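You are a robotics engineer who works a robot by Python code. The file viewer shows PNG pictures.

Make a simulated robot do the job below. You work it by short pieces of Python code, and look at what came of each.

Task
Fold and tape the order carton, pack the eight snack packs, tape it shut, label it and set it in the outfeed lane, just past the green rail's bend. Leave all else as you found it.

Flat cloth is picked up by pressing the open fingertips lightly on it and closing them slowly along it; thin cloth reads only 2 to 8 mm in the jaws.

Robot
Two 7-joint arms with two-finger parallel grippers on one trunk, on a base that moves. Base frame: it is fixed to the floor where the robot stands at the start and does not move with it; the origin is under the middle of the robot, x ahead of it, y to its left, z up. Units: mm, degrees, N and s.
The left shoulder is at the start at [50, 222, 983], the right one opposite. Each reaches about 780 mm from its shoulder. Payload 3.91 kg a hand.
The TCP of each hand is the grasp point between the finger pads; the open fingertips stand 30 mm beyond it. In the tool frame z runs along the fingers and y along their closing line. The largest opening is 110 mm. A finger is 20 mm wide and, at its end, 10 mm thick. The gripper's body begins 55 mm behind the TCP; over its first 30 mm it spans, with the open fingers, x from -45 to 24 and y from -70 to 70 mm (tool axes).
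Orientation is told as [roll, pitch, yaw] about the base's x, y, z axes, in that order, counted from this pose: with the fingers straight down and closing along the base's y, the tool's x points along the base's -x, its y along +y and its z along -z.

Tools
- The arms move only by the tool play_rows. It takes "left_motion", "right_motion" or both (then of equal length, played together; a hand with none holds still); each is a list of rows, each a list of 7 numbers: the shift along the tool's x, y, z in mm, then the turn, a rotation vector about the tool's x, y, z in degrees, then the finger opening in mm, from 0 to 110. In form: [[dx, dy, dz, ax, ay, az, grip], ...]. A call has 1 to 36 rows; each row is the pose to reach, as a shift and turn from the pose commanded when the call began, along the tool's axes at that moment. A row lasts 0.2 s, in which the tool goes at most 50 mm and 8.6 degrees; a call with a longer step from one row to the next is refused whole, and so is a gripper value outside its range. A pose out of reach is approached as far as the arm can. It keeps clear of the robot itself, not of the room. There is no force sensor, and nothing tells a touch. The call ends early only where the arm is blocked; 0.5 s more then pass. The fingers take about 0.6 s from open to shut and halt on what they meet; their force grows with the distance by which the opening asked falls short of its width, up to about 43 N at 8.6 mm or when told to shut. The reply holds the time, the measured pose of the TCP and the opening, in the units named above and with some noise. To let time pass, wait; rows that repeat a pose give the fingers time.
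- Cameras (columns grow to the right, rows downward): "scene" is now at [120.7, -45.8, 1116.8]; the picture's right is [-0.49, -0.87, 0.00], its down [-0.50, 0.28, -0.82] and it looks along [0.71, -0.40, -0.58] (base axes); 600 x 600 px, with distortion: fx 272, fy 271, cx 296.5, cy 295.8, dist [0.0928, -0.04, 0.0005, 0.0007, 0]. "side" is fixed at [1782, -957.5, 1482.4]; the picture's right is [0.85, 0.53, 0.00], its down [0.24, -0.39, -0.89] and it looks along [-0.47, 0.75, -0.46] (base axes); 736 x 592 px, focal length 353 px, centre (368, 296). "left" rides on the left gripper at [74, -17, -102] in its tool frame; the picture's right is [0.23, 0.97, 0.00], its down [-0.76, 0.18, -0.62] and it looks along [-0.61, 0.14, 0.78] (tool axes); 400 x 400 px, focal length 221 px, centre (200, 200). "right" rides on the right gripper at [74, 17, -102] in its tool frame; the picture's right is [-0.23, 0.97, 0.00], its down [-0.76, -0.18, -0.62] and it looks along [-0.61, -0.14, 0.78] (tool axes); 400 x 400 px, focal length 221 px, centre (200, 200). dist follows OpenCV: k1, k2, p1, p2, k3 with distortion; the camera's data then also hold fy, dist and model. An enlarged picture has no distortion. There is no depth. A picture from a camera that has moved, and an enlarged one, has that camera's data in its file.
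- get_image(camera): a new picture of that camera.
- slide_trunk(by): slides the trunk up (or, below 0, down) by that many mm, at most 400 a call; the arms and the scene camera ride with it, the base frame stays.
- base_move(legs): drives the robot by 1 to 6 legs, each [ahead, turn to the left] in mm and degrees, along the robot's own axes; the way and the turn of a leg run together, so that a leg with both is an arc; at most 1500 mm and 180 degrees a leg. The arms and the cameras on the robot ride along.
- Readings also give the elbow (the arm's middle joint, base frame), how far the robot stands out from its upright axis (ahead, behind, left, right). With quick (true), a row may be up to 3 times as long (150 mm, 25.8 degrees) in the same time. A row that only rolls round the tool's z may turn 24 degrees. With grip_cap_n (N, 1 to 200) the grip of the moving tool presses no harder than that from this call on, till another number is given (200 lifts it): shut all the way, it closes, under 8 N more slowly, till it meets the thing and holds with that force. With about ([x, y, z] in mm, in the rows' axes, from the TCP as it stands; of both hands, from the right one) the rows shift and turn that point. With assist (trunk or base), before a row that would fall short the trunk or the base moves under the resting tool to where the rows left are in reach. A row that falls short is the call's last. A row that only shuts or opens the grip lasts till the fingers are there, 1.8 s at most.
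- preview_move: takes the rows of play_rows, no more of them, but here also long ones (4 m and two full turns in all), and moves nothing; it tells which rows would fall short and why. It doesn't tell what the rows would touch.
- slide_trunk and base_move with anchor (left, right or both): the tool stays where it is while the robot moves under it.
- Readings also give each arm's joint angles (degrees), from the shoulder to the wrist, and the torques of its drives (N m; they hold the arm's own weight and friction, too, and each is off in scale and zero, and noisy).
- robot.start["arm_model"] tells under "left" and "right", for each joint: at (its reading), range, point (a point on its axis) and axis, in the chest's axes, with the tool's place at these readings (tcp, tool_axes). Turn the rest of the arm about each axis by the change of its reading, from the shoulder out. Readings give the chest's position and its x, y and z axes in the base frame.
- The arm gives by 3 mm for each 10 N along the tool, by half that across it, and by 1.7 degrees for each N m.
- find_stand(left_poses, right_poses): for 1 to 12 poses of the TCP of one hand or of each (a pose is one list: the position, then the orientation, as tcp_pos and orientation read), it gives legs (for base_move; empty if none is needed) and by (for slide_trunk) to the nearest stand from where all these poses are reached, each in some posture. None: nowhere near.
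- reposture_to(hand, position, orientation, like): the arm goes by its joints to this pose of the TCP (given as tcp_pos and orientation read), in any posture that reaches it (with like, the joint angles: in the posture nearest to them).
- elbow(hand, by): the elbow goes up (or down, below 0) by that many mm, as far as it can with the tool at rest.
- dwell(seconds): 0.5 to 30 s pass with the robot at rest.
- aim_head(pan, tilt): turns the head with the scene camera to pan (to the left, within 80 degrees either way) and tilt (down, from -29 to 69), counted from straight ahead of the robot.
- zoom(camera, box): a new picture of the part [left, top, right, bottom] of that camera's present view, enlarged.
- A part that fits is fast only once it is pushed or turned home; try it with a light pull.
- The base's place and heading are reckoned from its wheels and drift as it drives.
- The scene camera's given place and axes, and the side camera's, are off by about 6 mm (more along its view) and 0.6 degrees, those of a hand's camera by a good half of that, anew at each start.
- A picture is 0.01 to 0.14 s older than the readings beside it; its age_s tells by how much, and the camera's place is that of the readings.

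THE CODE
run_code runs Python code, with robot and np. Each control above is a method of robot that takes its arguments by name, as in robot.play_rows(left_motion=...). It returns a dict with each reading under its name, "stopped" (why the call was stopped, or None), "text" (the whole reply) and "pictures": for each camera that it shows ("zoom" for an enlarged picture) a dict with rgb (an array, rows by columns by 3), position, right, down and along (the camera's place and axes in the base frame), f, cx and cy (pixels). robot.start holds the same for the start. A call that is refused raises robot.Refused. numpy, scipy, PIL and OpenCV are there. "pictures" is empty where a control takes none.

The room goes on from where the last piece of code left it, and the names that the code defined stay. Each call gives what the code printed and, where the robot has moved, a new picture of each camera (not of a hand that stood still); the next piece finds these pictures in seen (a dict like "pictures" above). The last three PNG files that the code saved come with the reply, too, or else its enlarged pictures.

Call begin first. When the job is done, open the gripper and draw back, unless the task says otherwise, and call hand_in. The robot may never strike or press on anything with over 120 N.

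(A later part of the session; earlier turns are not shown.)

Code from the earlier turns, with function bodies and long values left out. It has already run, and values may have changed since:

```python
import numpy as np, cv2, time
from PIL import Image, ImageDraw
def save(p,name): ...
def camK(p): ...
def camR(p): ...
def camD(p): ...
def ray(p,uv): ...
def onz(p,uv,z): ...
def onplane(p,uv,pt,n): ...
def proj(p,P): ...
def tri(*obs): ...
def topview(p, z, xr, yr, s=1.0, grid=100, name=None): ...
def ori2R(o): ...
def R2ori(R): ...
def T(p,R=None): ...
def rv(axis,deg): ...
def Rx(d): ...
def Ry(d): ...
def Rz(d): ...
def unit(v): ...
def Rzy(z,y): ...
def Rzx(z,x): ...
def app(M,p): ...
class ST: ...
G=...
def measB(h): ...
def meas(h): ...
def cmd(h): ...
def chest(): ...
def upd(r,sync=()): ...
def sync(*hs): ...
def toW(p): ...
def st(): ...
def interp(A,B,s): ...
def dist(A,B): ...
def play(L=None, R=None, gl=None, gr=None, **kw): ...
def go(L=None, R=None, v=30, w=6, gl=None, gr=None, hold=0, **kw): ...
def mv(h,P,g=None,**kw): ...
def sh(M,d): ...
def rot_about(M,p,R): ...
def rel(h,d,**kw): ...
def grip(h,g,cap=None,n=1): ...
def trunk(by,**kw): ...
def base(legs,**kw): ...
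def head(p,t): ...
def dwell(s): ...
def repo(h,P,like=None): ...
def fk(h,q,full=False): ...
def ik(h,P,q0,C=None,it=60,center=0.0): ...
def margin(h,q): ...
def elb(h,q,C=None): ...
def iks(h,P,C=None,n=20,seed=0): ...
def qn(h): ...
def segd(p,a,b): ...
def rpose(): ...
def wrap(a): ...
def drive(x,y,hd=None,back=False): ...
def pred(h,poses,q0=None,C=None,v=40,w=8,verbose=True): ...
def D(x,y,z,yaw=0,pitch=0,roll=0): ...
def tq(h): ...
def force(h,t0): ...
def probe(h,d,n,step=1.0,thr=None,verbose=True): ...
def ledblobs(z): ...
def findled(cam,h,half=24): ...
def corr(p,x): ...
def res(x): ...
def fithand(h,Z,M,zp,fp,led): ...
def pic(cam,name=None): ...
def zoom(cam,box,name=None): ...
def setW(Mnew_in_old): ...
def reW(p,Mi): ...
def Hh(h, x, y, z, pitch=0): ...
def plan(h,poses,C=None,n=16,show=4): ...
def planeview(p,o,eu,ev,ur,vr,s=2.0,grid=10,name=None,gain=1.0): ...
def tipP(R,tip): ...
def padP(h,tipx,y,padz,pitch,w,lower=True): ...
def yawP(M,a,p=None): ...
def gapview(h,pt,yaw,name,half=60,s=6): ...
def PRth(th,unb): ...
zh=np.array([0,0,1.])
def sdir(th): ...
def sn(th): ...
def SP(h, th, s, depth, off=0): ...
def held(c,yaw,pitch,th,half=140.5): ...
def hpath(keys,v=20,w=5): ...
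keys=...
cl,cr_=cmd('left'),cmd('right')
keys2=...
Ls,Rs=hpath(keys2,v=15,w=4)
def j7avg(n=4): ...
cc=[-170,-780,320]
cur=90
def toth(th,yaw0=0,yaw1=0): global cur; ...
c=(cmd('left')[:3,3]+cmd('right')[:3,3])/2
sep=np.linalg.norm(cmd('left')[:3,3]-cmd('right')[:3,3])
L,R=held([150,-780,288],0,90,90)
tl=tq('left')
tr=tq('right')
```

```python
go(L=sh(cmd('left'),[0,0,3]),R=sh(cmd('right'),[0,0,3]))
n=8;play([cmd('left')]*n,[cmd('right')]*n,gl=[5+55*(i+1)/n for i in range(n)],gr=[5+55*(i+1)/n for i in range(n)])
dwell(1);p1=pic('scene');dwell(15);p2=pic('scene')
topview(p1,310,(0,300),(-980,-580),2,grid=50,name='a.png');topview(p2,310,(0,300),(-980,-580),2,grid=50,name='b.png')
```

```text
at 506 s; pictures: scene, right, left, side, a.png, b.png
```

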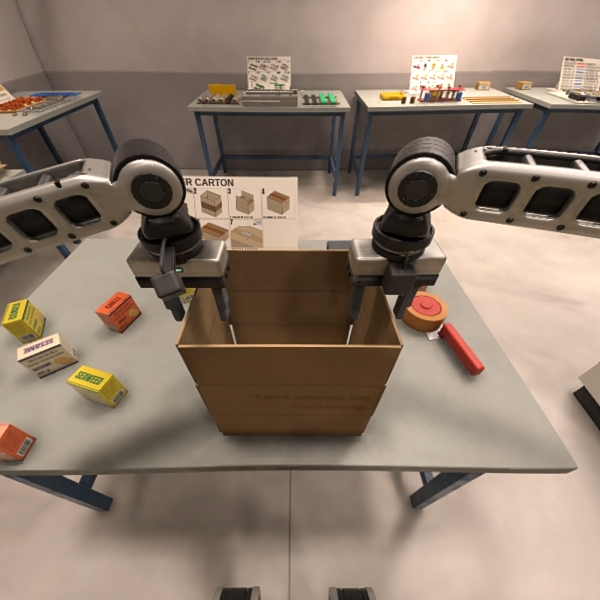

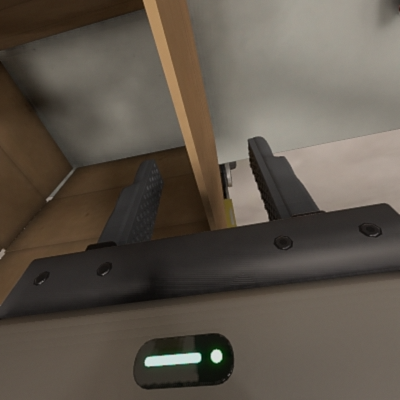

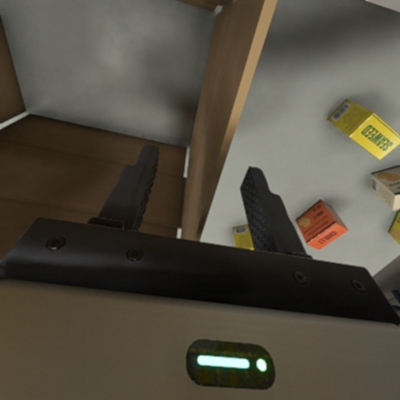

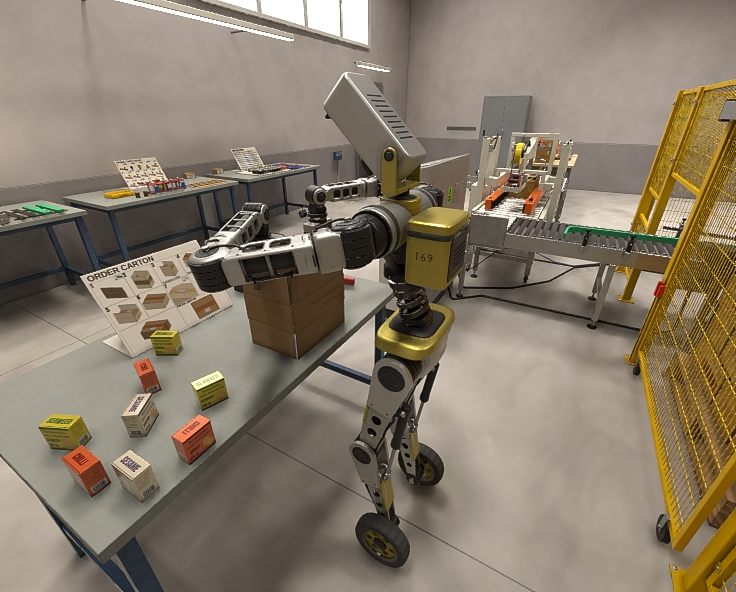

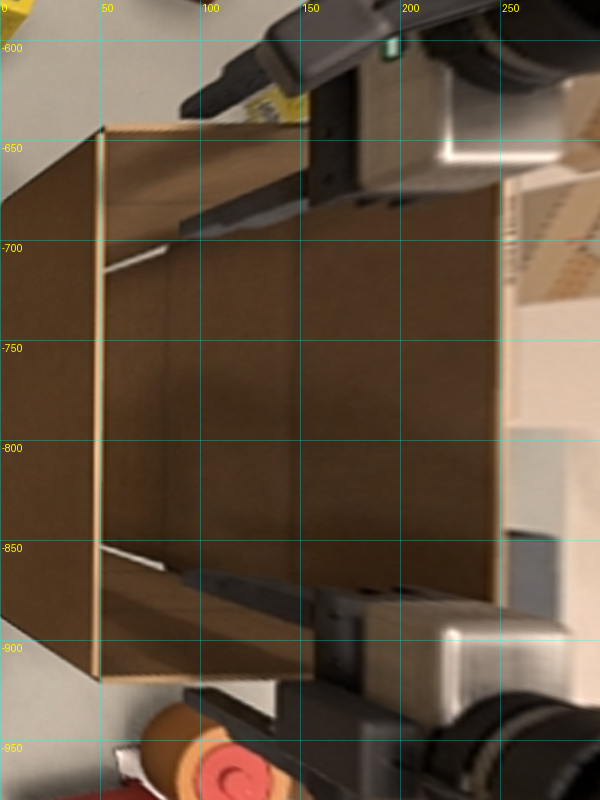

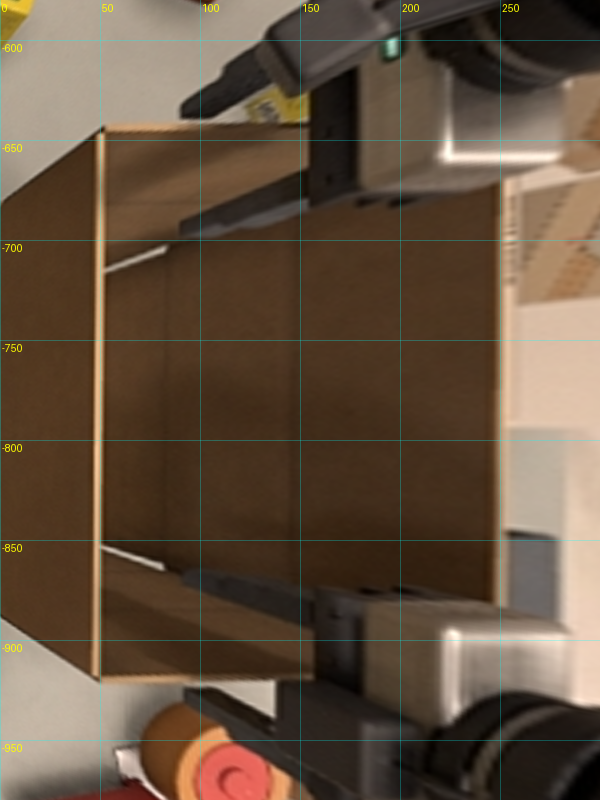

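```python
sync();go(L=sh(cmd('left'),[0,0,75]),R=sh(cmd('right'),[0,0,75]),v=20)
go(L=D(150,-590,360,-90),R=D(150,-972,360,90),gl=0,gr=0)
BX,BY=150,-781.5
def minorP(h,phi,r,hz=205,half=139.5,bx=None,by=None,lift=0):
    bx=BX if bx is None else bx;by=BY if by is None else by
    s=1 if h=='left' else -1;p=np.radians(phi)
    # inward coordinate w from hinge, height
    w=r*np.sin(p)-1.5*np.cos(p);z=r*np.cos(p)+1.5*np.sin(p)
    wc=w-10 if phi<=90 else w+10
    return D(bx,by+s*(half-wc),hz+z+30+lift,-90*s)
def minorpath(phis,**kw):
    rr=lambda p: 85 if p<=90 else 65+min(15,(p-90)*0.4)
    return [minorP('left',p,rr(p),**kw) for p in phis],[minorP('right',p,rr(p),**kw) for p in phis]
L,R=minorpath([0])
go(L=[sh(L[0],[0,15,40]),sh(L[0],[0,15,0]),L[0]],R=[sh(R[0],[0,-15,40]),sh(R[0],[0,-15,0]),R[0]],v=15);st()
tl=tq('left');tr=tq('right')
L,R=minorpath(range(5,50,5));play(L,R);print(force('left',tl),force('right',tr));pic('scene','a.png')
L,R=minorpath(range(50,101,5));play(L,R);print(force('left',tl),force('right',tr));pic('scene','b.png')
L,R=minorpath(range(95,30,-5),lift=2);play(L,R);go(L=sh(cmd('left'),[0,50,60]),R=sh(cmd('right'),[0,-50,60]));dwell(3)
```

```text
left pos [ 150.5 -630.7  320. ] z [-0. -0. -1.] y [ 1.  0. -0.] w 0.1 err [ 0.5 -0.2  0. ] aerr [-0.1  0.2  0.1] q [ 89.  42. -80. 108.  93. -99. -24.]
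right pos [ 150.1 -933.7  318.8] z [ 0. -0. -1.] y [-1.  0. -0.] w 0.2 err [ 0.1 -1.2 -1.2] aerr [-0.1 -0.2 -0.3] q [100.  41. -94. 107.  98. -91. -24.]
chest [-270.7 -783.8  463.2] hd -0.6 t 512.2
[-0.38 -3.65 -4.95] [-0.56  1.09 -2.44]
[-2.11 -2.13 -3.29] [-1.01  1.14 -2.77]
at 524 s; pictures: scene, right, left, side, a.png, b.png
```

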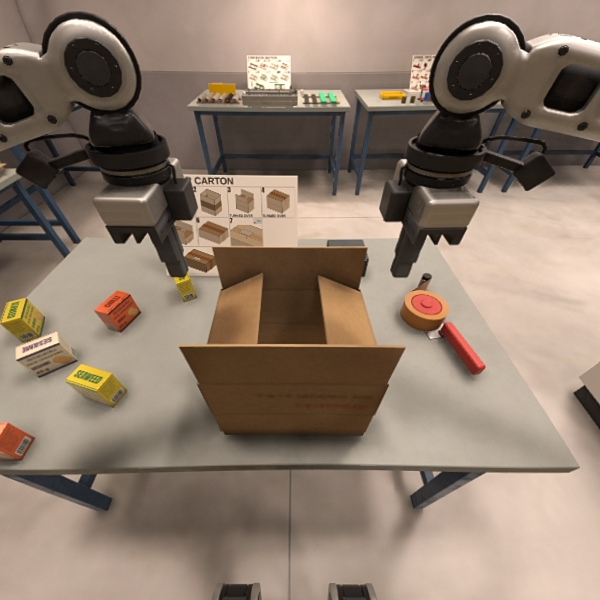

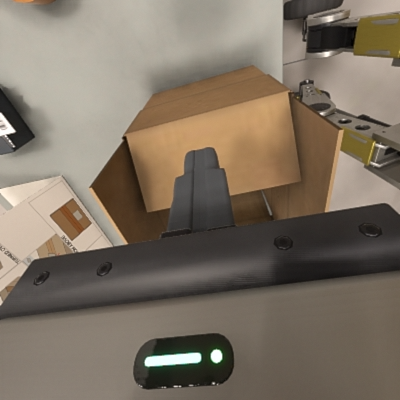

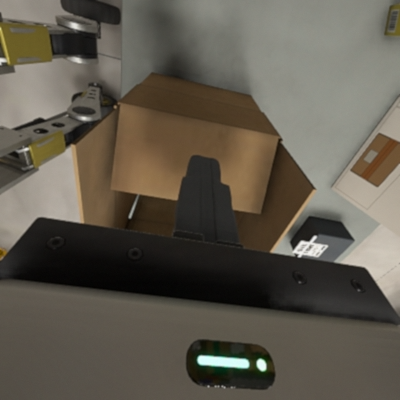

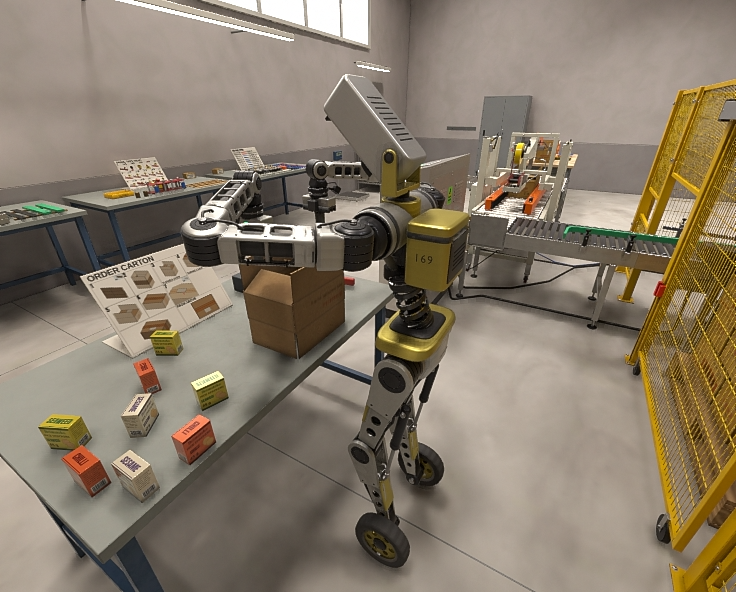

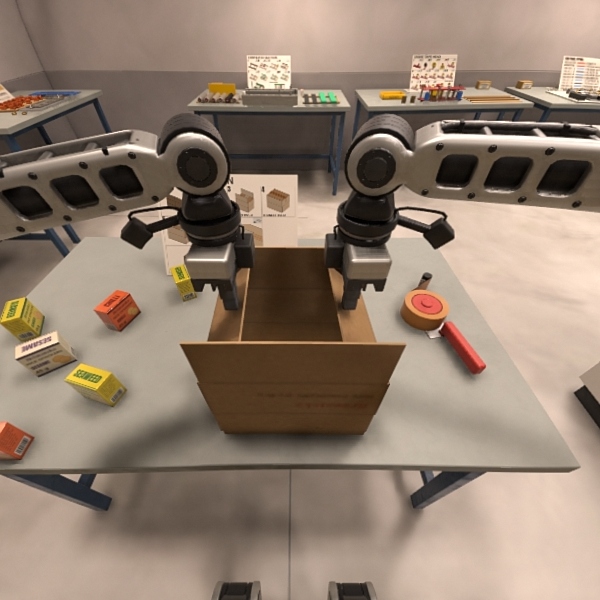

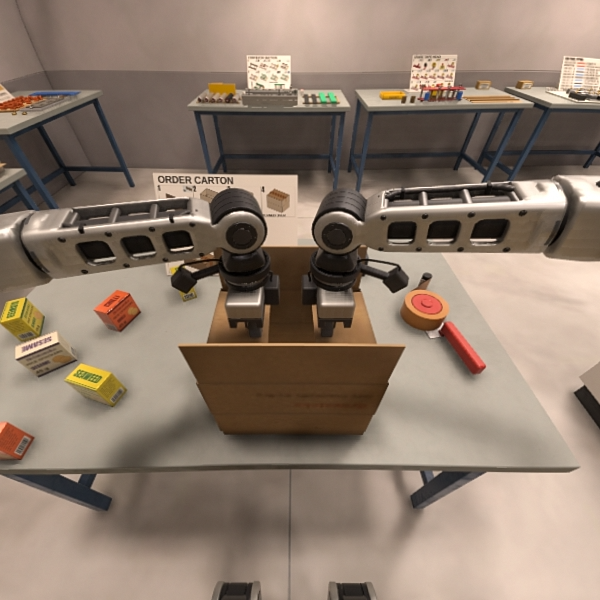

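```python
ps=pic('scene')
for uv,s in(((262,274),1),((318,276),-1)):
    X=onplane(ps,uv,[247,0,0],[1,0,0]);w=139.5-s*(X[1]-BY);print(X,np.hypot(w,X[2]-205),np.degrees(np.arctan2(w,X[2]-205)))
L,R=minorpath([45]);go(L=sh(L[0],[0,0,10]),R=sh(R[0],[0,0,10]),v=20)
L,R=minorpath(range(50,101,5));play(L,R);tl=tq('left');tr=tq('right')
for a in (110,120,130,135,140):
    L,R=minorpath([a-5,a]);play(L,R);fl,fr=force('left',tl),force('right',tr);print(a,fl,fr,(meas('left')[:3,3]-cmd('left')[:3,3]))
    if fl[2]<-6 or fr[2]<-6: break
dwell(3);pic('left','a.png');pic('scene','b.png')
L,R=minorpath(range(a-5,55,-5),lift=2);play(L,R);go(L=sh(cmd('left'),[0,80,80]),R=sh(cmd('right'),[0,-80,80]));dwell(3)
```

```text
[ 247.   -727.17  253.13] 97.83121884787613 60.53054513495741
[ 247.   -833.17  247.54] 97.58856362789831 64.1588360898229
110 [ 0.47 -0.55 -0.06] [-0.53 -0.58 -0.64] [0.62 1.33 1.56]
120 [0.57 1.78 0.28] [-0.93 -1.97  0.2 ] [-0.58 -0.06  1.9 ]
130 [0.07 1.95 0.29] [-1.77 -3.66  0.14] [ 0.08 -1.34  1.97]
135 [-1.2   4.23  0.21] [-0.19 -4.61 -0.32] [-0.46 -1.56  2.41]
140 [-2.18  8.27 -1.79] [-0.61 -9.22 -2.35] [-0.18 -3.62  3.92]
at 543 s; pictures: scene, right, left, side, a.png, b.png
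```

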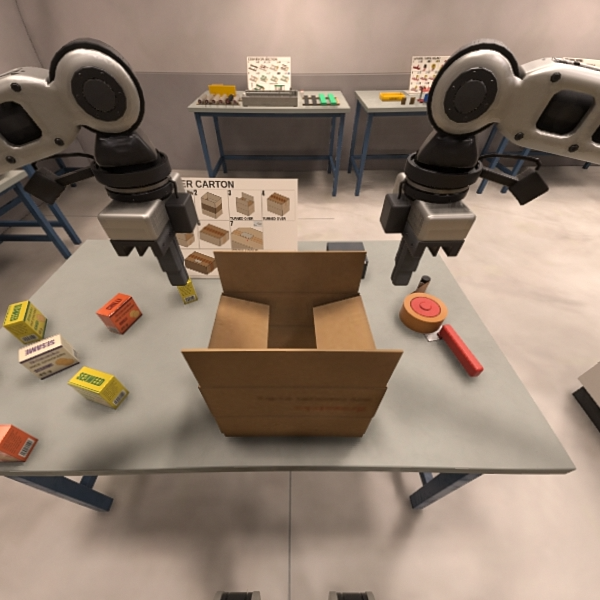

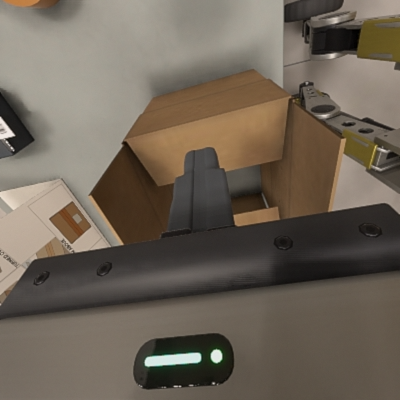

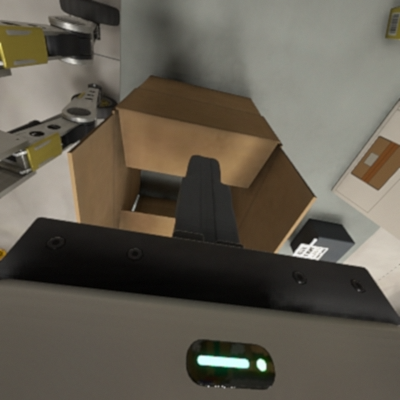

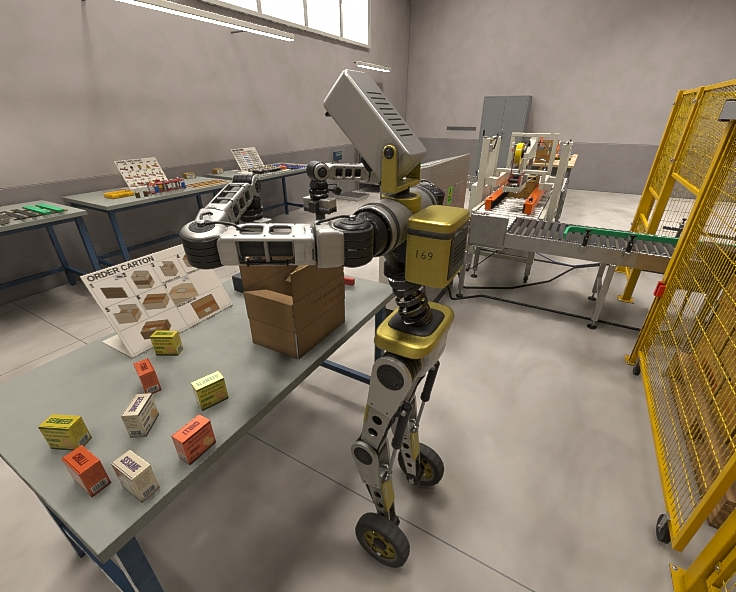

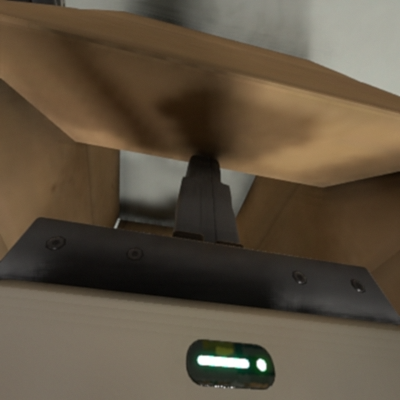

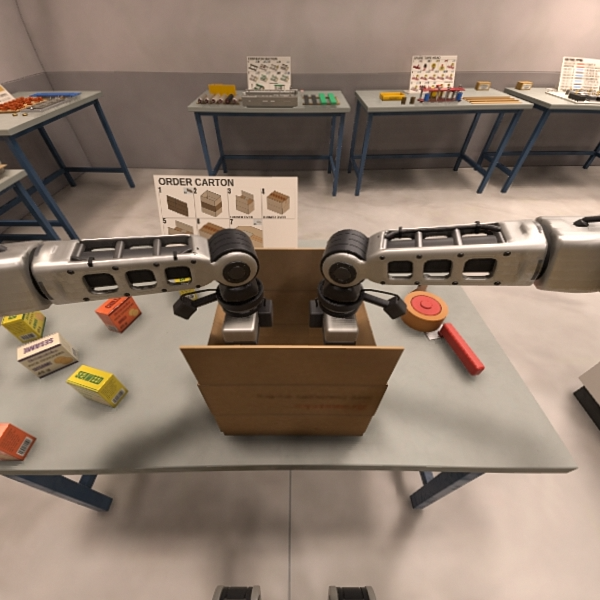

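```python
dwell(20)
ps=pic('scene');Z=zoom('scene',[170,220,410,460],'a.png')
for uv,s in(((269,305),1),((313,307),-1)):
    X=onplane(ps,uv,[247,0,0],[1,0,0]);w=139.5-s*(X[1]-BY);print(X,np.hypot(w,X[2]-205),np.degrees(np.arctan2(w,X[2]-205)))
zoom('side',[220,240,380,370],'b.png');pass
```

```text
[ 247.   -734.12  176.68] 96.37548637865376 107.09045125147838
[ 247.   -827.31  169.74] 100.10526292033325 110.62254821194618
at 563 s; pictures: scene, side, a.png, b.png
```

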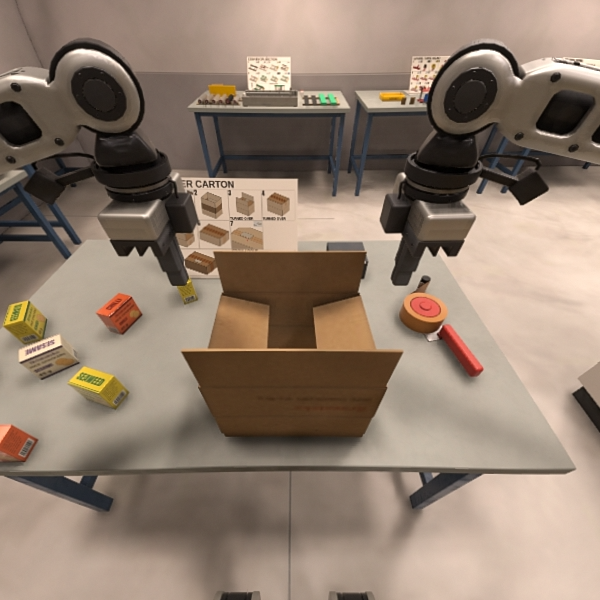

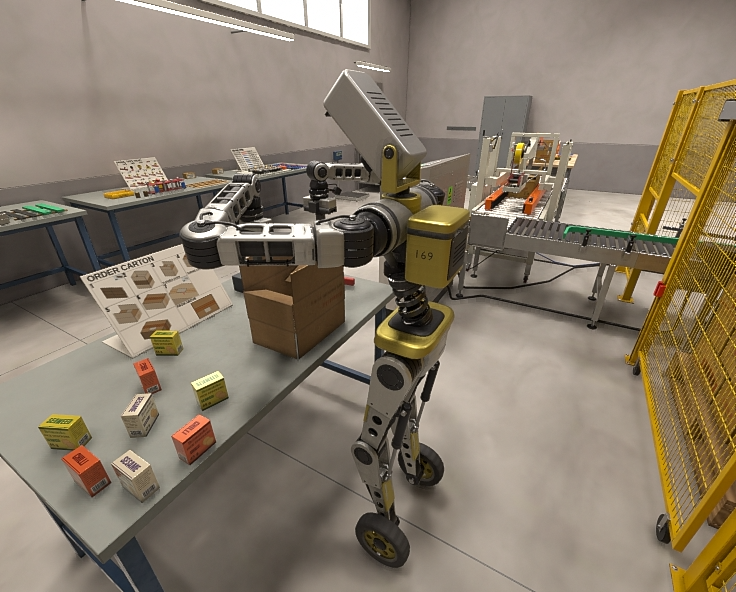

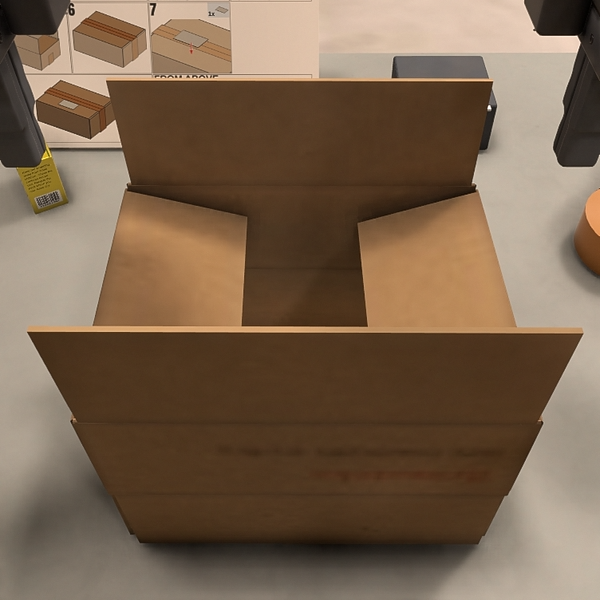

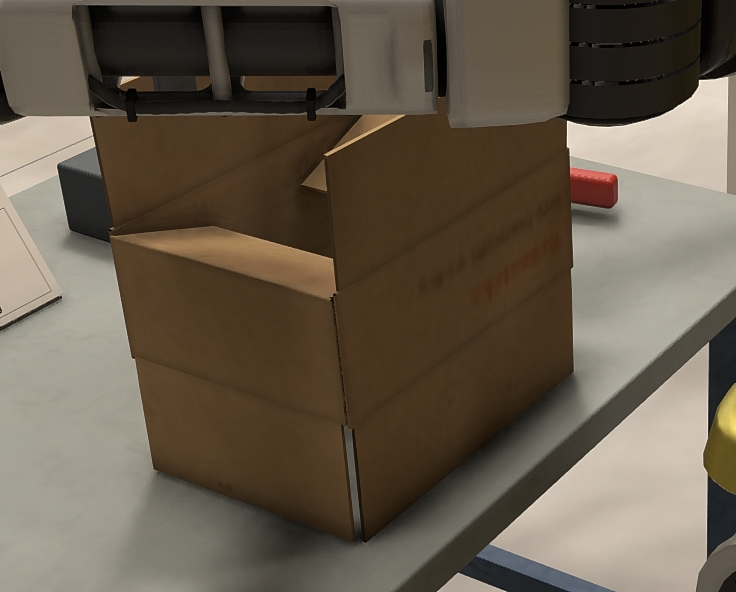

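```python
def hookP(h,phi,tilt=42,under=0,ov=16,hz=205,half=139.5):
    # hand h hooks the flap at the opposite end
    s=1 if h=='left' else -1
    out=np.array([0,-s,0.]);p=np.radians(phi);t=np.radians(tilt)
    hinge=np.array([BX,BY,hz])+out*half
    tip=hinge+98*(-out*np.sin(p)+zh*np.cos(p))-zh*1.5
    z=out*np.sin(t)-zh*np.cos(t);x=out*np.cos(t)+zh*np.sin(t)
    return T(tip+z*(ov-30)-x*(10+under),Rzx(z,x))
for h in('left','right'):
    s=1 if h=='left' else -1
    seq=[D(150,BY+s*170,380,0 if h=='left' else 0),D(150,BY+s*100,350,90*s),sh(hookP(h,108,under=8),[0,0,120]),hookP(h,108,under=8),hookP(h,80),hookP(h,55)]
    pred(h,seq)
    print(hookP(h,108,under=8)[:3,3],hookP(h,55)[:3,3])
```

```text
left [  96.   45.  -79.  106.   99. -103.   64.] err 0.0 minmargin 12 elb [   8. -369.  502.]
left [  91.   33.  -79.  104.   94. -101.  162.] err 0.0 minmargin 10 elb [  44. -419.  482.]
left [ 52.  24. -50. 105.  78. -79. 154.] err 0.0 minmargin 10 elb [  10. -455.  313.]
left [ 52.  30. -70.  97.  80. -56. 145.] err 0.0 minmargin 10 elb [  -2. -433.  313.]
left [ 53.  29. -64. 102.  80. -64. 150.] err 0.0 minmargin 10 elb [   5. -435.  320.]
left [ 53.  24. -57. 103.  77. -72. 154.] err 0.0 minmargin 10 elb [  13. -459.  314.]
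[ 150.   -805.05  171.58] [ 150.   -823.92  263.42]
right [106.  43. -91. 105. 104. -96.  62.] err 0.0 minmargin 19 elb [    0. -1196.   536.]
right [ 110.   30. -103.  103.  107.  -84.  159.] err 0.0 minmargin 13 elb [   29. -1143.   563.]
right [ 77.  32. -82. 104.  96. -54. 156.] err 0.0 minmargin 13 elb [   35. -1149.   418.]
right [ 63.  30. -85.  96.  88. -47. 146.] err 0.0 minmargin 13 elb [   17. -1138.   352.]
right [ 67.  30. -82. 100.  89. -52. 151.] err 0.0 minmargin 13 elb [   24. -1142.   372.]
right [ 70.  28. -79. 101.  89. -56. 156.] err 0.0 minmargin 13 elb [   35. -1131.   386.]
[ 150.   -757.95  171.58] [ 150.   -739.08  263.42]
at 563 s; pictures: none, as the robot has not moved
```

```python
sync()
go(L=[D(150,-611,390,0),D(150,-660,380,90)],R=[D(100,-950,400,90),D(49,-903,380,90)],gr=40)
mv('right',D(49,-903,312,90),v=15);print(grip('right',0))
H0=hookP('left',109,tilt=36,under=8)
mv('left',[sh(H0,-H0[:3,2]*130),sh(H0,-H0[:3,2]*50)],v=20);st();pic('left','a.png')
mv('left',H0,v=10);pic('left','b.png')
```

```text
2.5
left pos [ 151.4 -777.3  213.9] z [-0.01 -0.59 -0.81] y [-1.    0.01  0.  ] w 0.1 err [ 1.4 -1.1  1.1] aerr [-0.2  0.1 -0.4] q [ 70.  36. -86. 103.  90. -53. 151.]
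right pos [  47.9 -903.1  311.5] z [ 0. -0. -1.] y [-1.  0. -0.] w 2.5 err [-1.1 -0.1 -0.5] aerr [-0.  -0.1 -0.3] q [ 98.  41. -92. 128.  96. -88.  -3.]
chest [-270.5 -783.8  475.1] hd -0.6 t 574.0
at 575 s; pictures: scene, right, left, side, a.png, b.png
```

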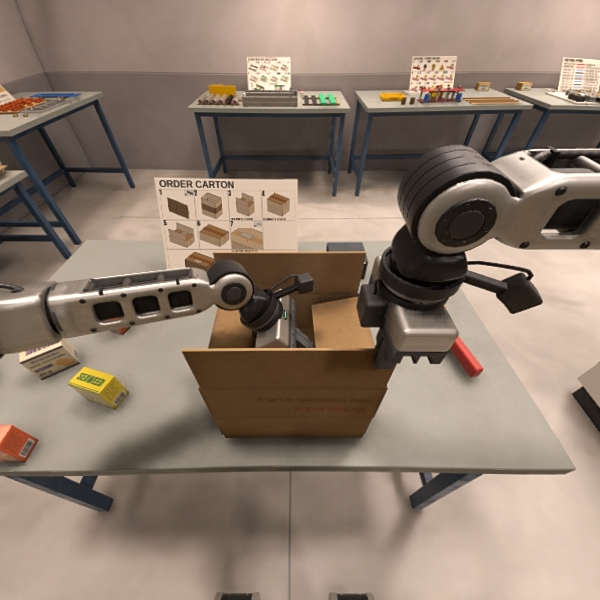

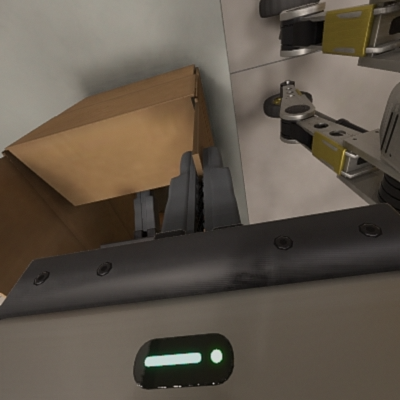

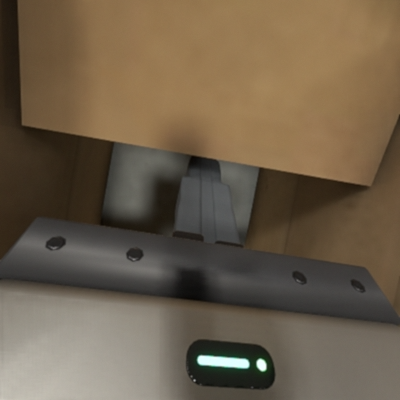

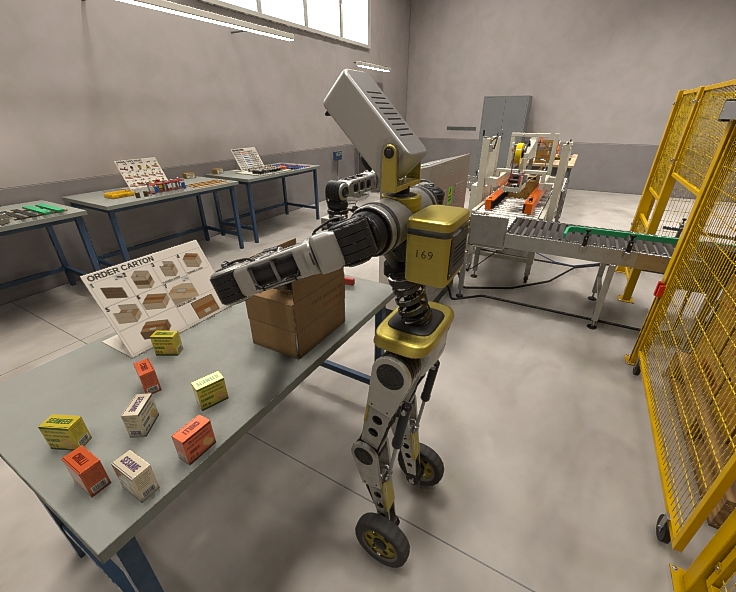

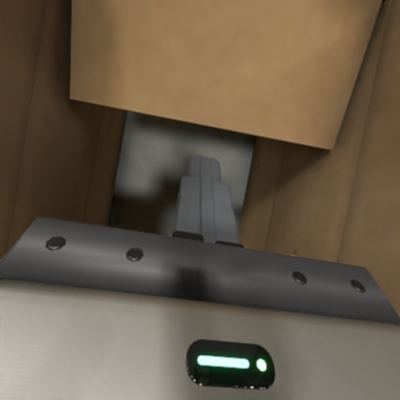

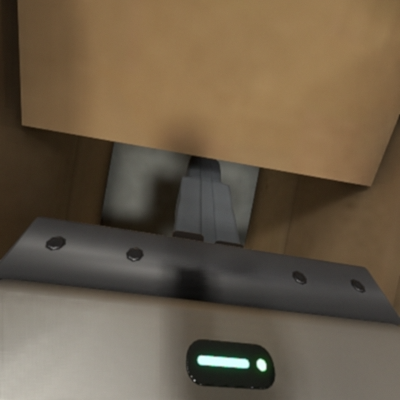

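```python
def flapang(p,uv,hinge,axis,inward,r=98):
    # intersect ray with cylinder about hinge; return candidate angles from vertical
    o,d=ray(p,uv);axis=unit(axis);inward=unit(inward)
    A=np.array([inward,zh]);o2=A@(o-hinge);d2=A@d
    a=d2@d2;b=2*o2@d2;c=o2@o2-r*r;disc=b*b-4*a*c
    if disc<0: return None
    return [round(float(np.degrees(np.arctan2(*(o2+d2*t)))),1) for t in((-b-disc**.5)/(2*a),(-b+disc**.5)/(2*a))]
def flapov(p,hinge,axis,inward,angs,half,r=98,name=None):
    im=Image.fromarray(p['rgb']);d=ImageDraw.Draw(im)
    for a in angs:
        c=hinge+r*(unit(inward)*np.sin(np.radians(a))+zh*np.cos(np.radians(a)))
        uv=proj(p,[c+unit(axis)*half*t for t in np.linspace(-1,1,7)]);d.line([tuple(u) for u in uv],fill=(0,255,255),width=1);d.text(tuple(uv[1]),str(a),fill=(255,255,0));d.text(tuple(uv[5]),str(a),fill=(255,255,0))
    if name: im.save(name)
    return im
HR=np.array([150,BY-139.5,205.]);HL=np.array([150,BY+139.5,205.])
flapov(pic('left'),HR,[1,0,0],[0,1,0],range(80,125,10),97,name='a.png')
mv('left',[hookP('left',a,tilt=36) for a in range(108,84,-3)],v=6)
flapov(pic('left'),HR,[1,0,0],[0,1,0],range(60,125,10),97,name='b.png')
dwell(30)
mv('left',[hookP('left',a,tilt=36) for a in range(87,110,3)]+[H0],v=6);dwell(3)
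flapov(pic('left'),HR,[1,0,0],[0,1,0],range(80,125,10),97,name='c.png');pass
```

```text
at 613 s; pictures: scene, side, a.png, b.png, c.png
```

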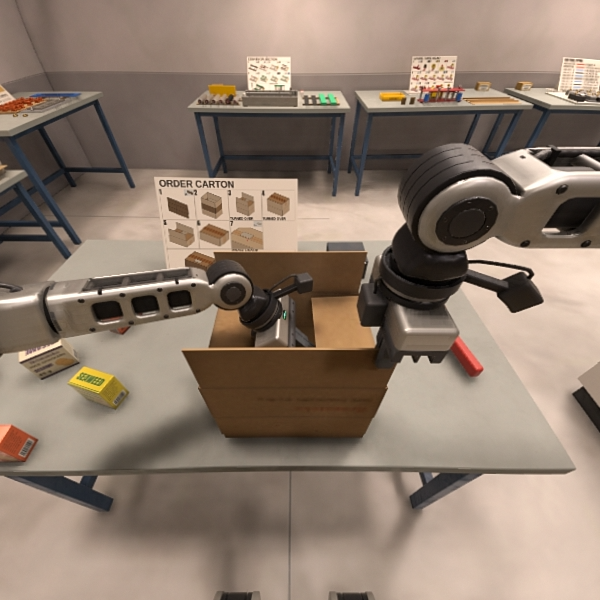

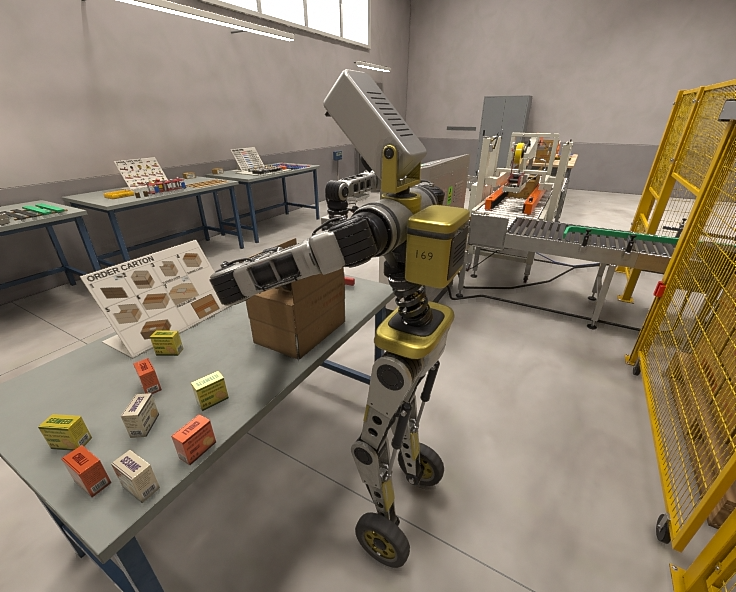

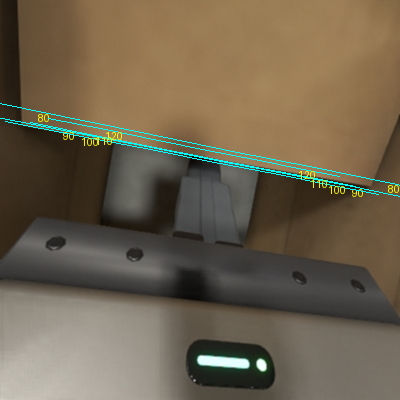

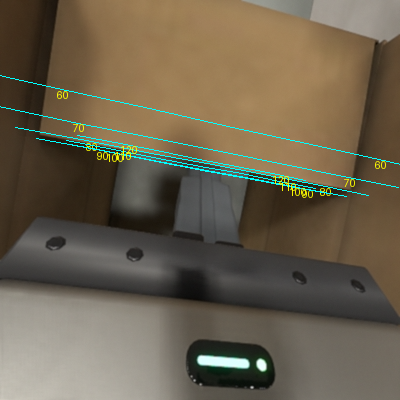

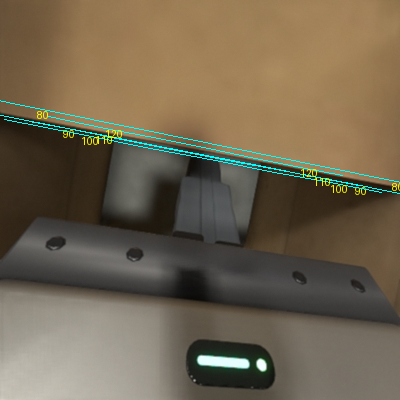

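```python
Z=zoom('scene',[290,270,370,350],'a.png')
def minorang(p,uv,s):
    X=onplane(p,uv,[247,0,0],[1,0,0]);w=139.5-s*(X[1]-BY);return round(np.hypot(w,X[2]-205),1),round(np.degrees(np.arctan2(w,X[2]-205)),1)
print(minorang(pic('scene'),(313,297),-1))
```

```text
(np.float64(95.0), np.float64(92.9))
at 613 s; pictures: a.png
```

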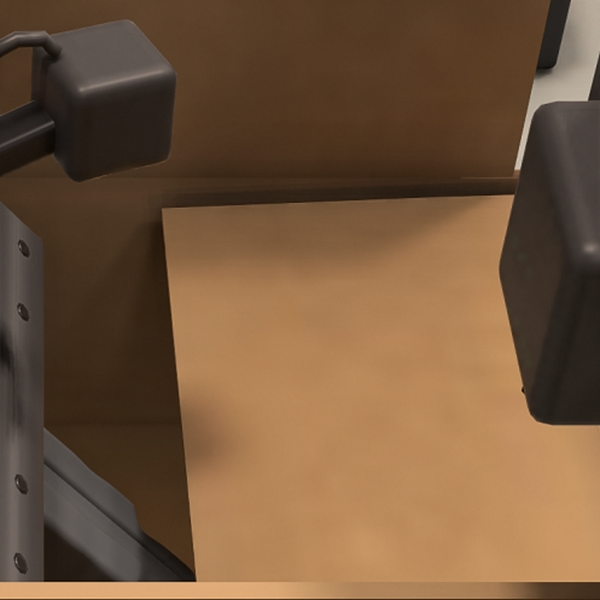

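```python
mv('left',[hookP('left',a,tilt=36) for a in range(102,80,-3)],v=6);dwell(10)
mv('left',[hookP('left',a,tilt=36) for a in range(84,106,3)]+[hookP('left',105,tilt=36,under=8)],v=6)
H1=cmd('left');mv('left',[sh(H1,-H1[:3,2]*60),sh(H1,-H1[:3,2]*170),D(150,-620,390,90)],v=20)
grip('right',40);mv('right',[D(49,-903,385,90),D(130,-950,400,90)]);grip('right',0);sync()
go(L=[D(120,-600,400,0),D(49,-660,385,-90)],R=[D(150,-960,400,0),D(150,-920,385,-90)],gl=40)
mv('left',D(49,-660,312,-90),v=15);print(grip('left',0))
H0=hookP('right',107,tilt=36,under=8)
mv('right',[sh(H0,-H0[:3,2]*150),sh(H0,-H0[:3,2]*50)],v=20);st()
mv('right',H0,v=10);pic('right','a.png')
mv('right',[hookP('right',a,tilt=36) for a in range(106,81,-3)],v=6);dwell(30)
mv('right',[hookP('right',a,tilt=36) for a in range(85,106,3)]+[hookP('right',105,tilt=36,under=8)],v=6)
H1=cmd('right');mv('right',[sh(H1,-H1[:3,2]*60),sh(H1,-H1[:3,2]*170),D(150,-950,390,-90)],v=20)
Z=zoom('scene',[170,220,410,460],'b.png')
```

```text
2.5
left pos [  49.4 -661.5  311.6] z [ 0. -0. -1.] y [ 1. -0.  0.] w 2.4 err [ 0.4 -1.5 -0.4] aerr [-0.1 -0.1 -0.3] q [ 87.  43. -82. 130.  92. -96.  -3.]
right pos [ 149.6 -787.2  216.6] z [ 0.    0.58 -0.81] y [ 1.   -0.01 -0.  ] w 0.1 err [-0.4  0.7  0.6] aerr [-0.2  0.2 -0.5] q [  83.   33. -102.  101.   98.  -43.  151.]
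chest [-270.9 -784.9  480. ] hd -0.6 t 645.3
at 685 s; pictures: scene, right, left, side, a.png, b.png
```

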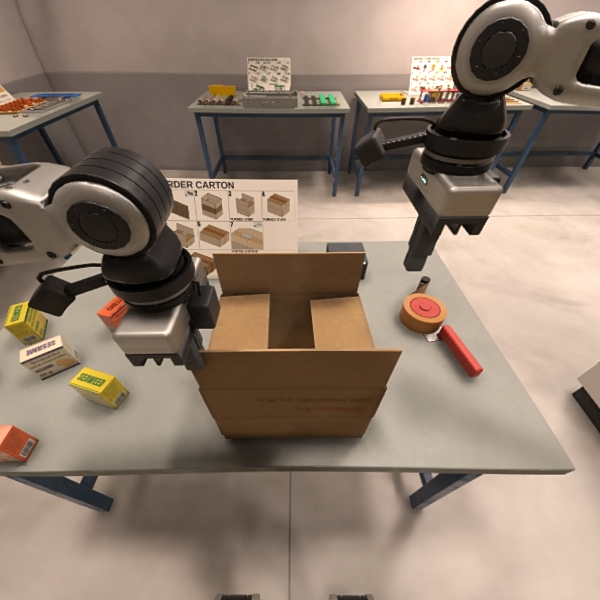

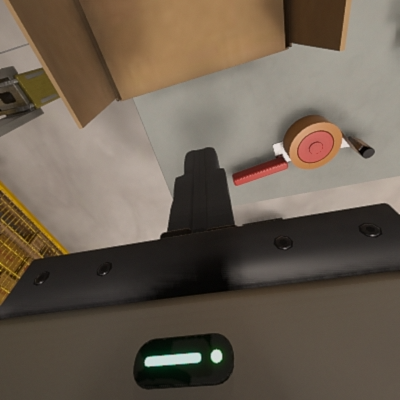

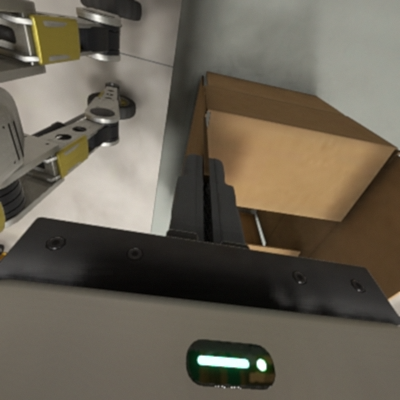

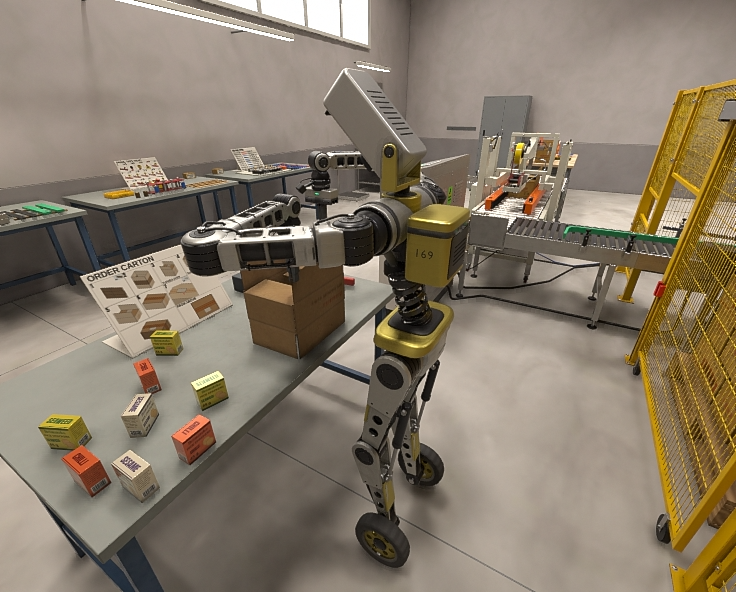

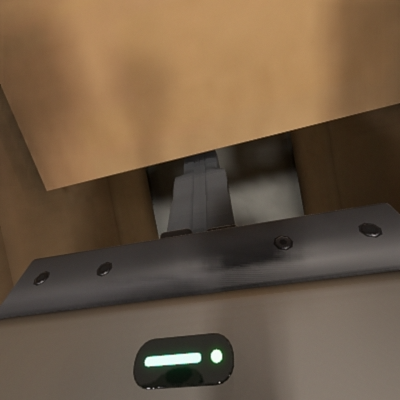

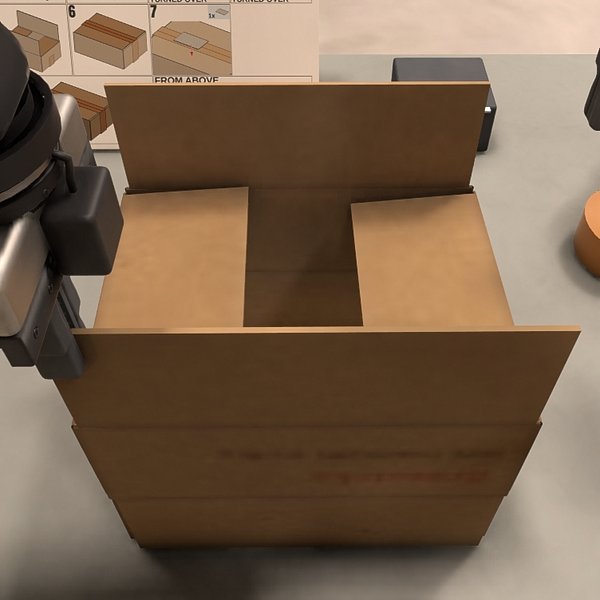

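```python
dwell(30);dwell(30)
Z2=zoom('scene',[170,220,410,460],'a.png')
print(minorang(Z,(248,187),1),minorang(Z,(351,203),-1))
```

```text
(np.float64(96.3), np.float64(85.4)) (np.float64(100.9), np.float64(96.4))
at 745 s; pictures: scene, side, a.png
```

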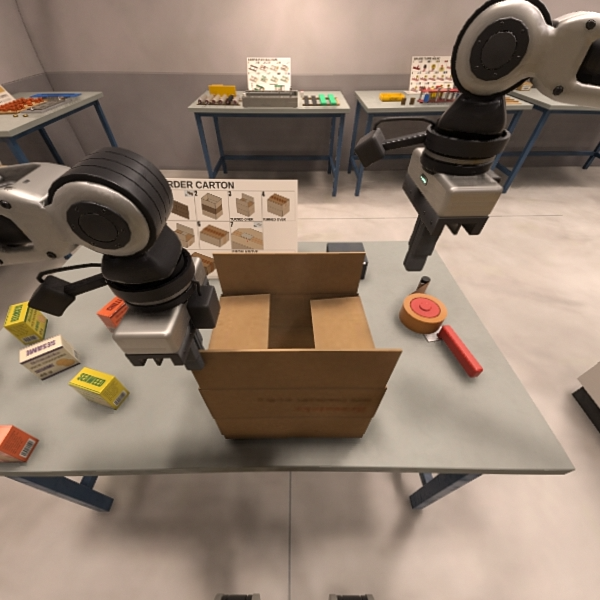

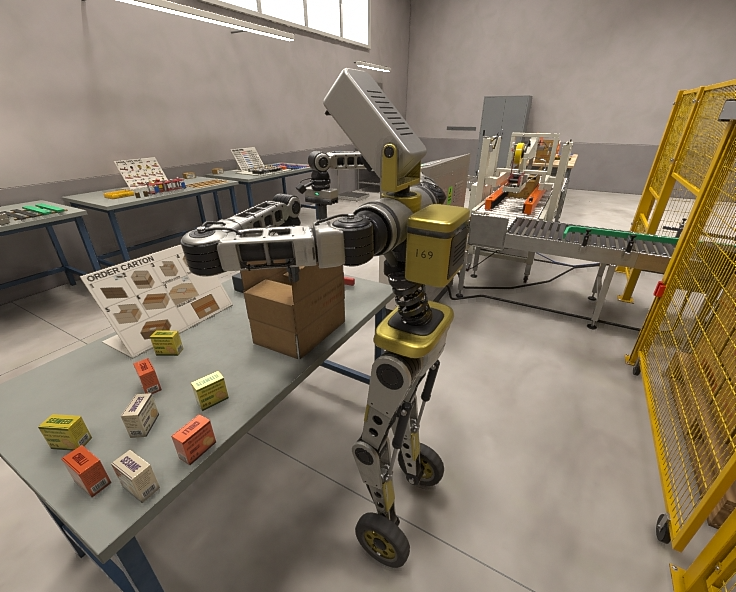

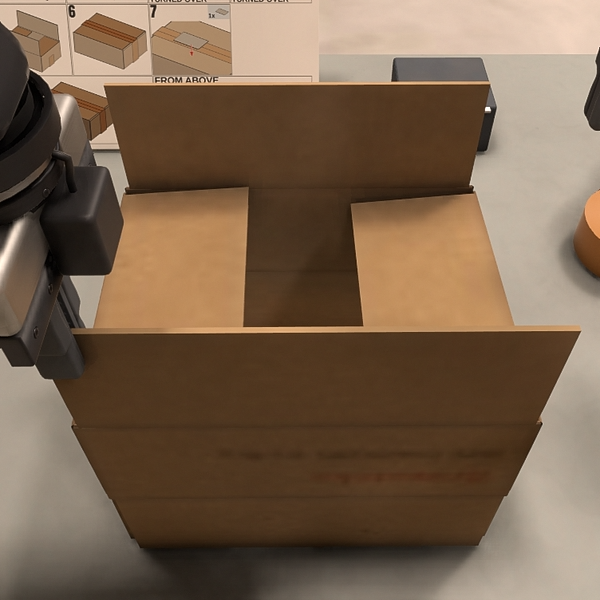

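```python
def majorP(side,phi,r,y,yaw,hz=208.5,halfw=101,bx=None,lift=0):
    # side=+1 far flap, -1 near flap
    bx=BX if bx is None else bx;p=np.radians(phi)
    w=r*np.sin(p)-1.5*np.cos(p);z=r*np.cos(p)+1.5*np.sin(p)
    return D(bx+side*(halfw-(w-9)),y,hz+z+30+lift,yaw)
sync('right')
P0=majorP(1,0,88,-795,180)
seq=[D(180,-950,400,0),D(230,-920,400,90),D(280,-830,390,180),sh(P0,[14,0,50]),sh(P0,[14,0,0]),P0]
pred('right',seq+[majorP(1,45,88,-795,180),majorP(1,90,88,-795,180)])
mv('right',seq,v=25);tr=tq('right')
mv('right',[majorP(1,a,88,-795,180) for a in range(5,86,5)]);print(force('right',tr));st()
```

```text
right [ 104.   39.  -88.   96.  102. -100.   58.] err 0.0 minmargin 15 elb [   13. -1179.   537.]
right [ 102.   28.  -87.   80.   99. -100.  -38.] err 0.0 minmargin 15 elb [   41. -1132.   535.]
right [  99.    6.  -85.   52.   94. -100. -134.] err 0.0 minmargin 15 elb [   70. -1022.   527.]
right [  97.    1.  -84.   49.   91. -100. -132.] err 0.0 minmargin 15 elb [  72. -994.  517.]
right [  90.    2.  -80.   52.   83.  -98. -130.] err 0.0 minmargin 15 elb [  75. -999.  479.]
right [  89.    4.  -80.   59.   84.  -98. -127.] err 0.0 minmargin 15 elb [   75. -1012.   477.]
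right [  85.   12.  -80.   81.   83.  -98. -113.] err 0.0 minmargin 15 elb [   71. -1051.   453.]
right [  74.   13.  -79.   88.   74.  -97. -109.] err 0.0 minmargin 15 elb [   60. -1060.   401.]
[-3.15 -1.66 -4.67]
left pos [  48.2 -660.3  310.8] z [-0. -0. -1.] y [ 1.   -0.02 -0.  ] w 2.8 err [-0.8 -0.3 -1.2] aerr [-0.1  0.1 -1. ] q [ 88.  43. -82. 130.  93. -96.  -4.]
right pos [ 171.  -795.6  249.1] z [ 0.  0. -1.] y [ 0. -1. -0.] w 0.1 err [-1.4 -0.6  1.4] aerr [ 0.1 -0.1  0.2] q [  86.   14.  -93.   88.   87.  -86. -107.]
chest [-269.9 -784.8  477.6] hd -0.6 t 759.5
at 760 s; pictures: scene, right, side
```

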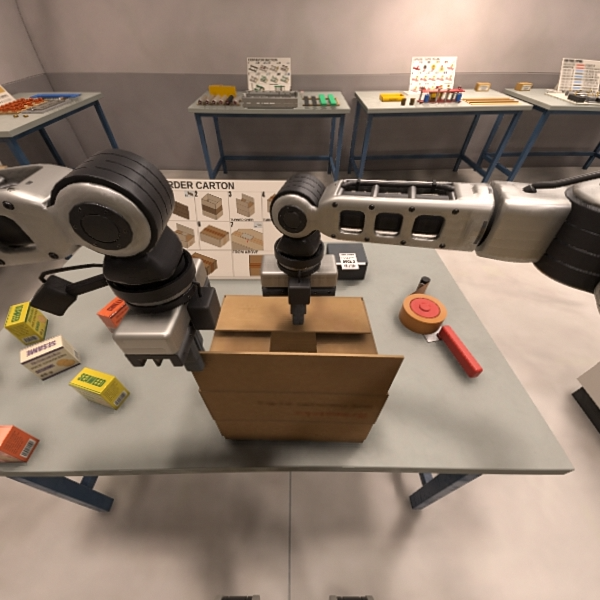

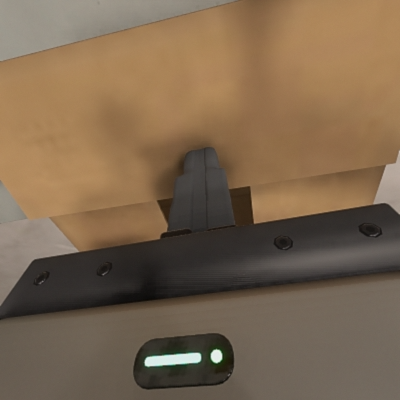

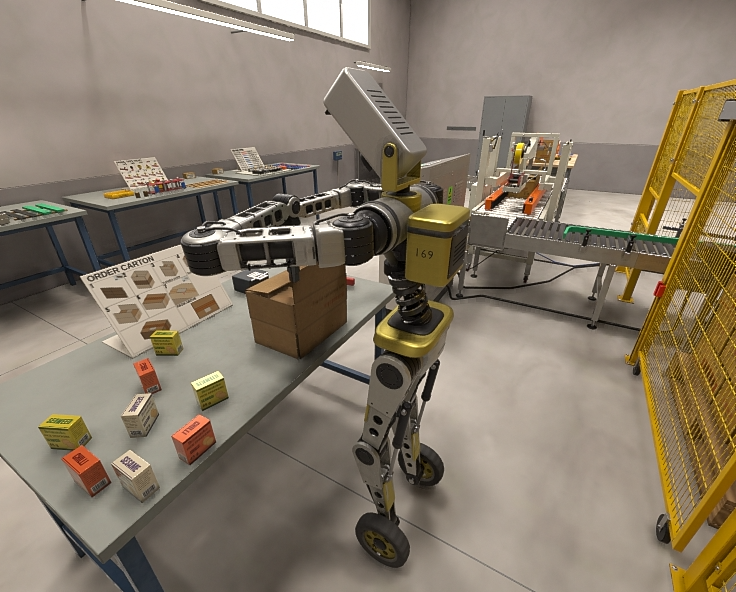

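```python
rel('right',[0,0,-3],v=3)
probe('right',[0,0,-1],14,1.5,thr=5)
Pdown=cmd('right');zoom('side',[220,240,380,370],'a.png')
dwell(30);dwell(30)
mv('right',[majorP(1,a,88,-795,180,lift=2) for a in range(88,40,-4)]);dwell(2)
zoom('side',[220,240,380,370],'b.png');zoom('scene',[170,220,410,460],'c.png');pass
```

```text
0 [ 172.5 -795.   243.2] [ 171.4 -795.1  244.8] lag 0.0 F [0. 0. 0.]
1 [ 172.5 -795.   241.7] [ 170.3 -794.7  242.6] lag -0.7 F [-1.  -0.4  0.8]
2 [ 172.5 -795.   240.2] [ 173.1 -795.5  241.6] lag -0.2 F [-0.3 -0.2  0.7]
3 [ 172.5 -795.   238.7] [ 171.3 -794.   239.8] lag -0.5 F [-1.1 -0.6  0.6]
4 [ 172.5 -795.   237.2] [ 170.1 -793.7  238.9] lag 0.1 F [-1.  -0.1  1. ]
5 [ 172.5 -795.   235.7] [ 170.1 -793.7  238.4] lag 1.1 F [-1.4 -0.5 -0.7]
6 [ 172.5 -795.   234.2] [ 170.1 -793.7  238.4] lag 2.6 F [ 0.2  0.4 -4.1]
7 [ 172.5 -795.   232.7] [ 170.7 -795.1  238.5] lag 4.2 F [ 0.3  1.5 -7.9]
at 829 s; pictures: scene, right, side, a.png, b.png, c.png
```

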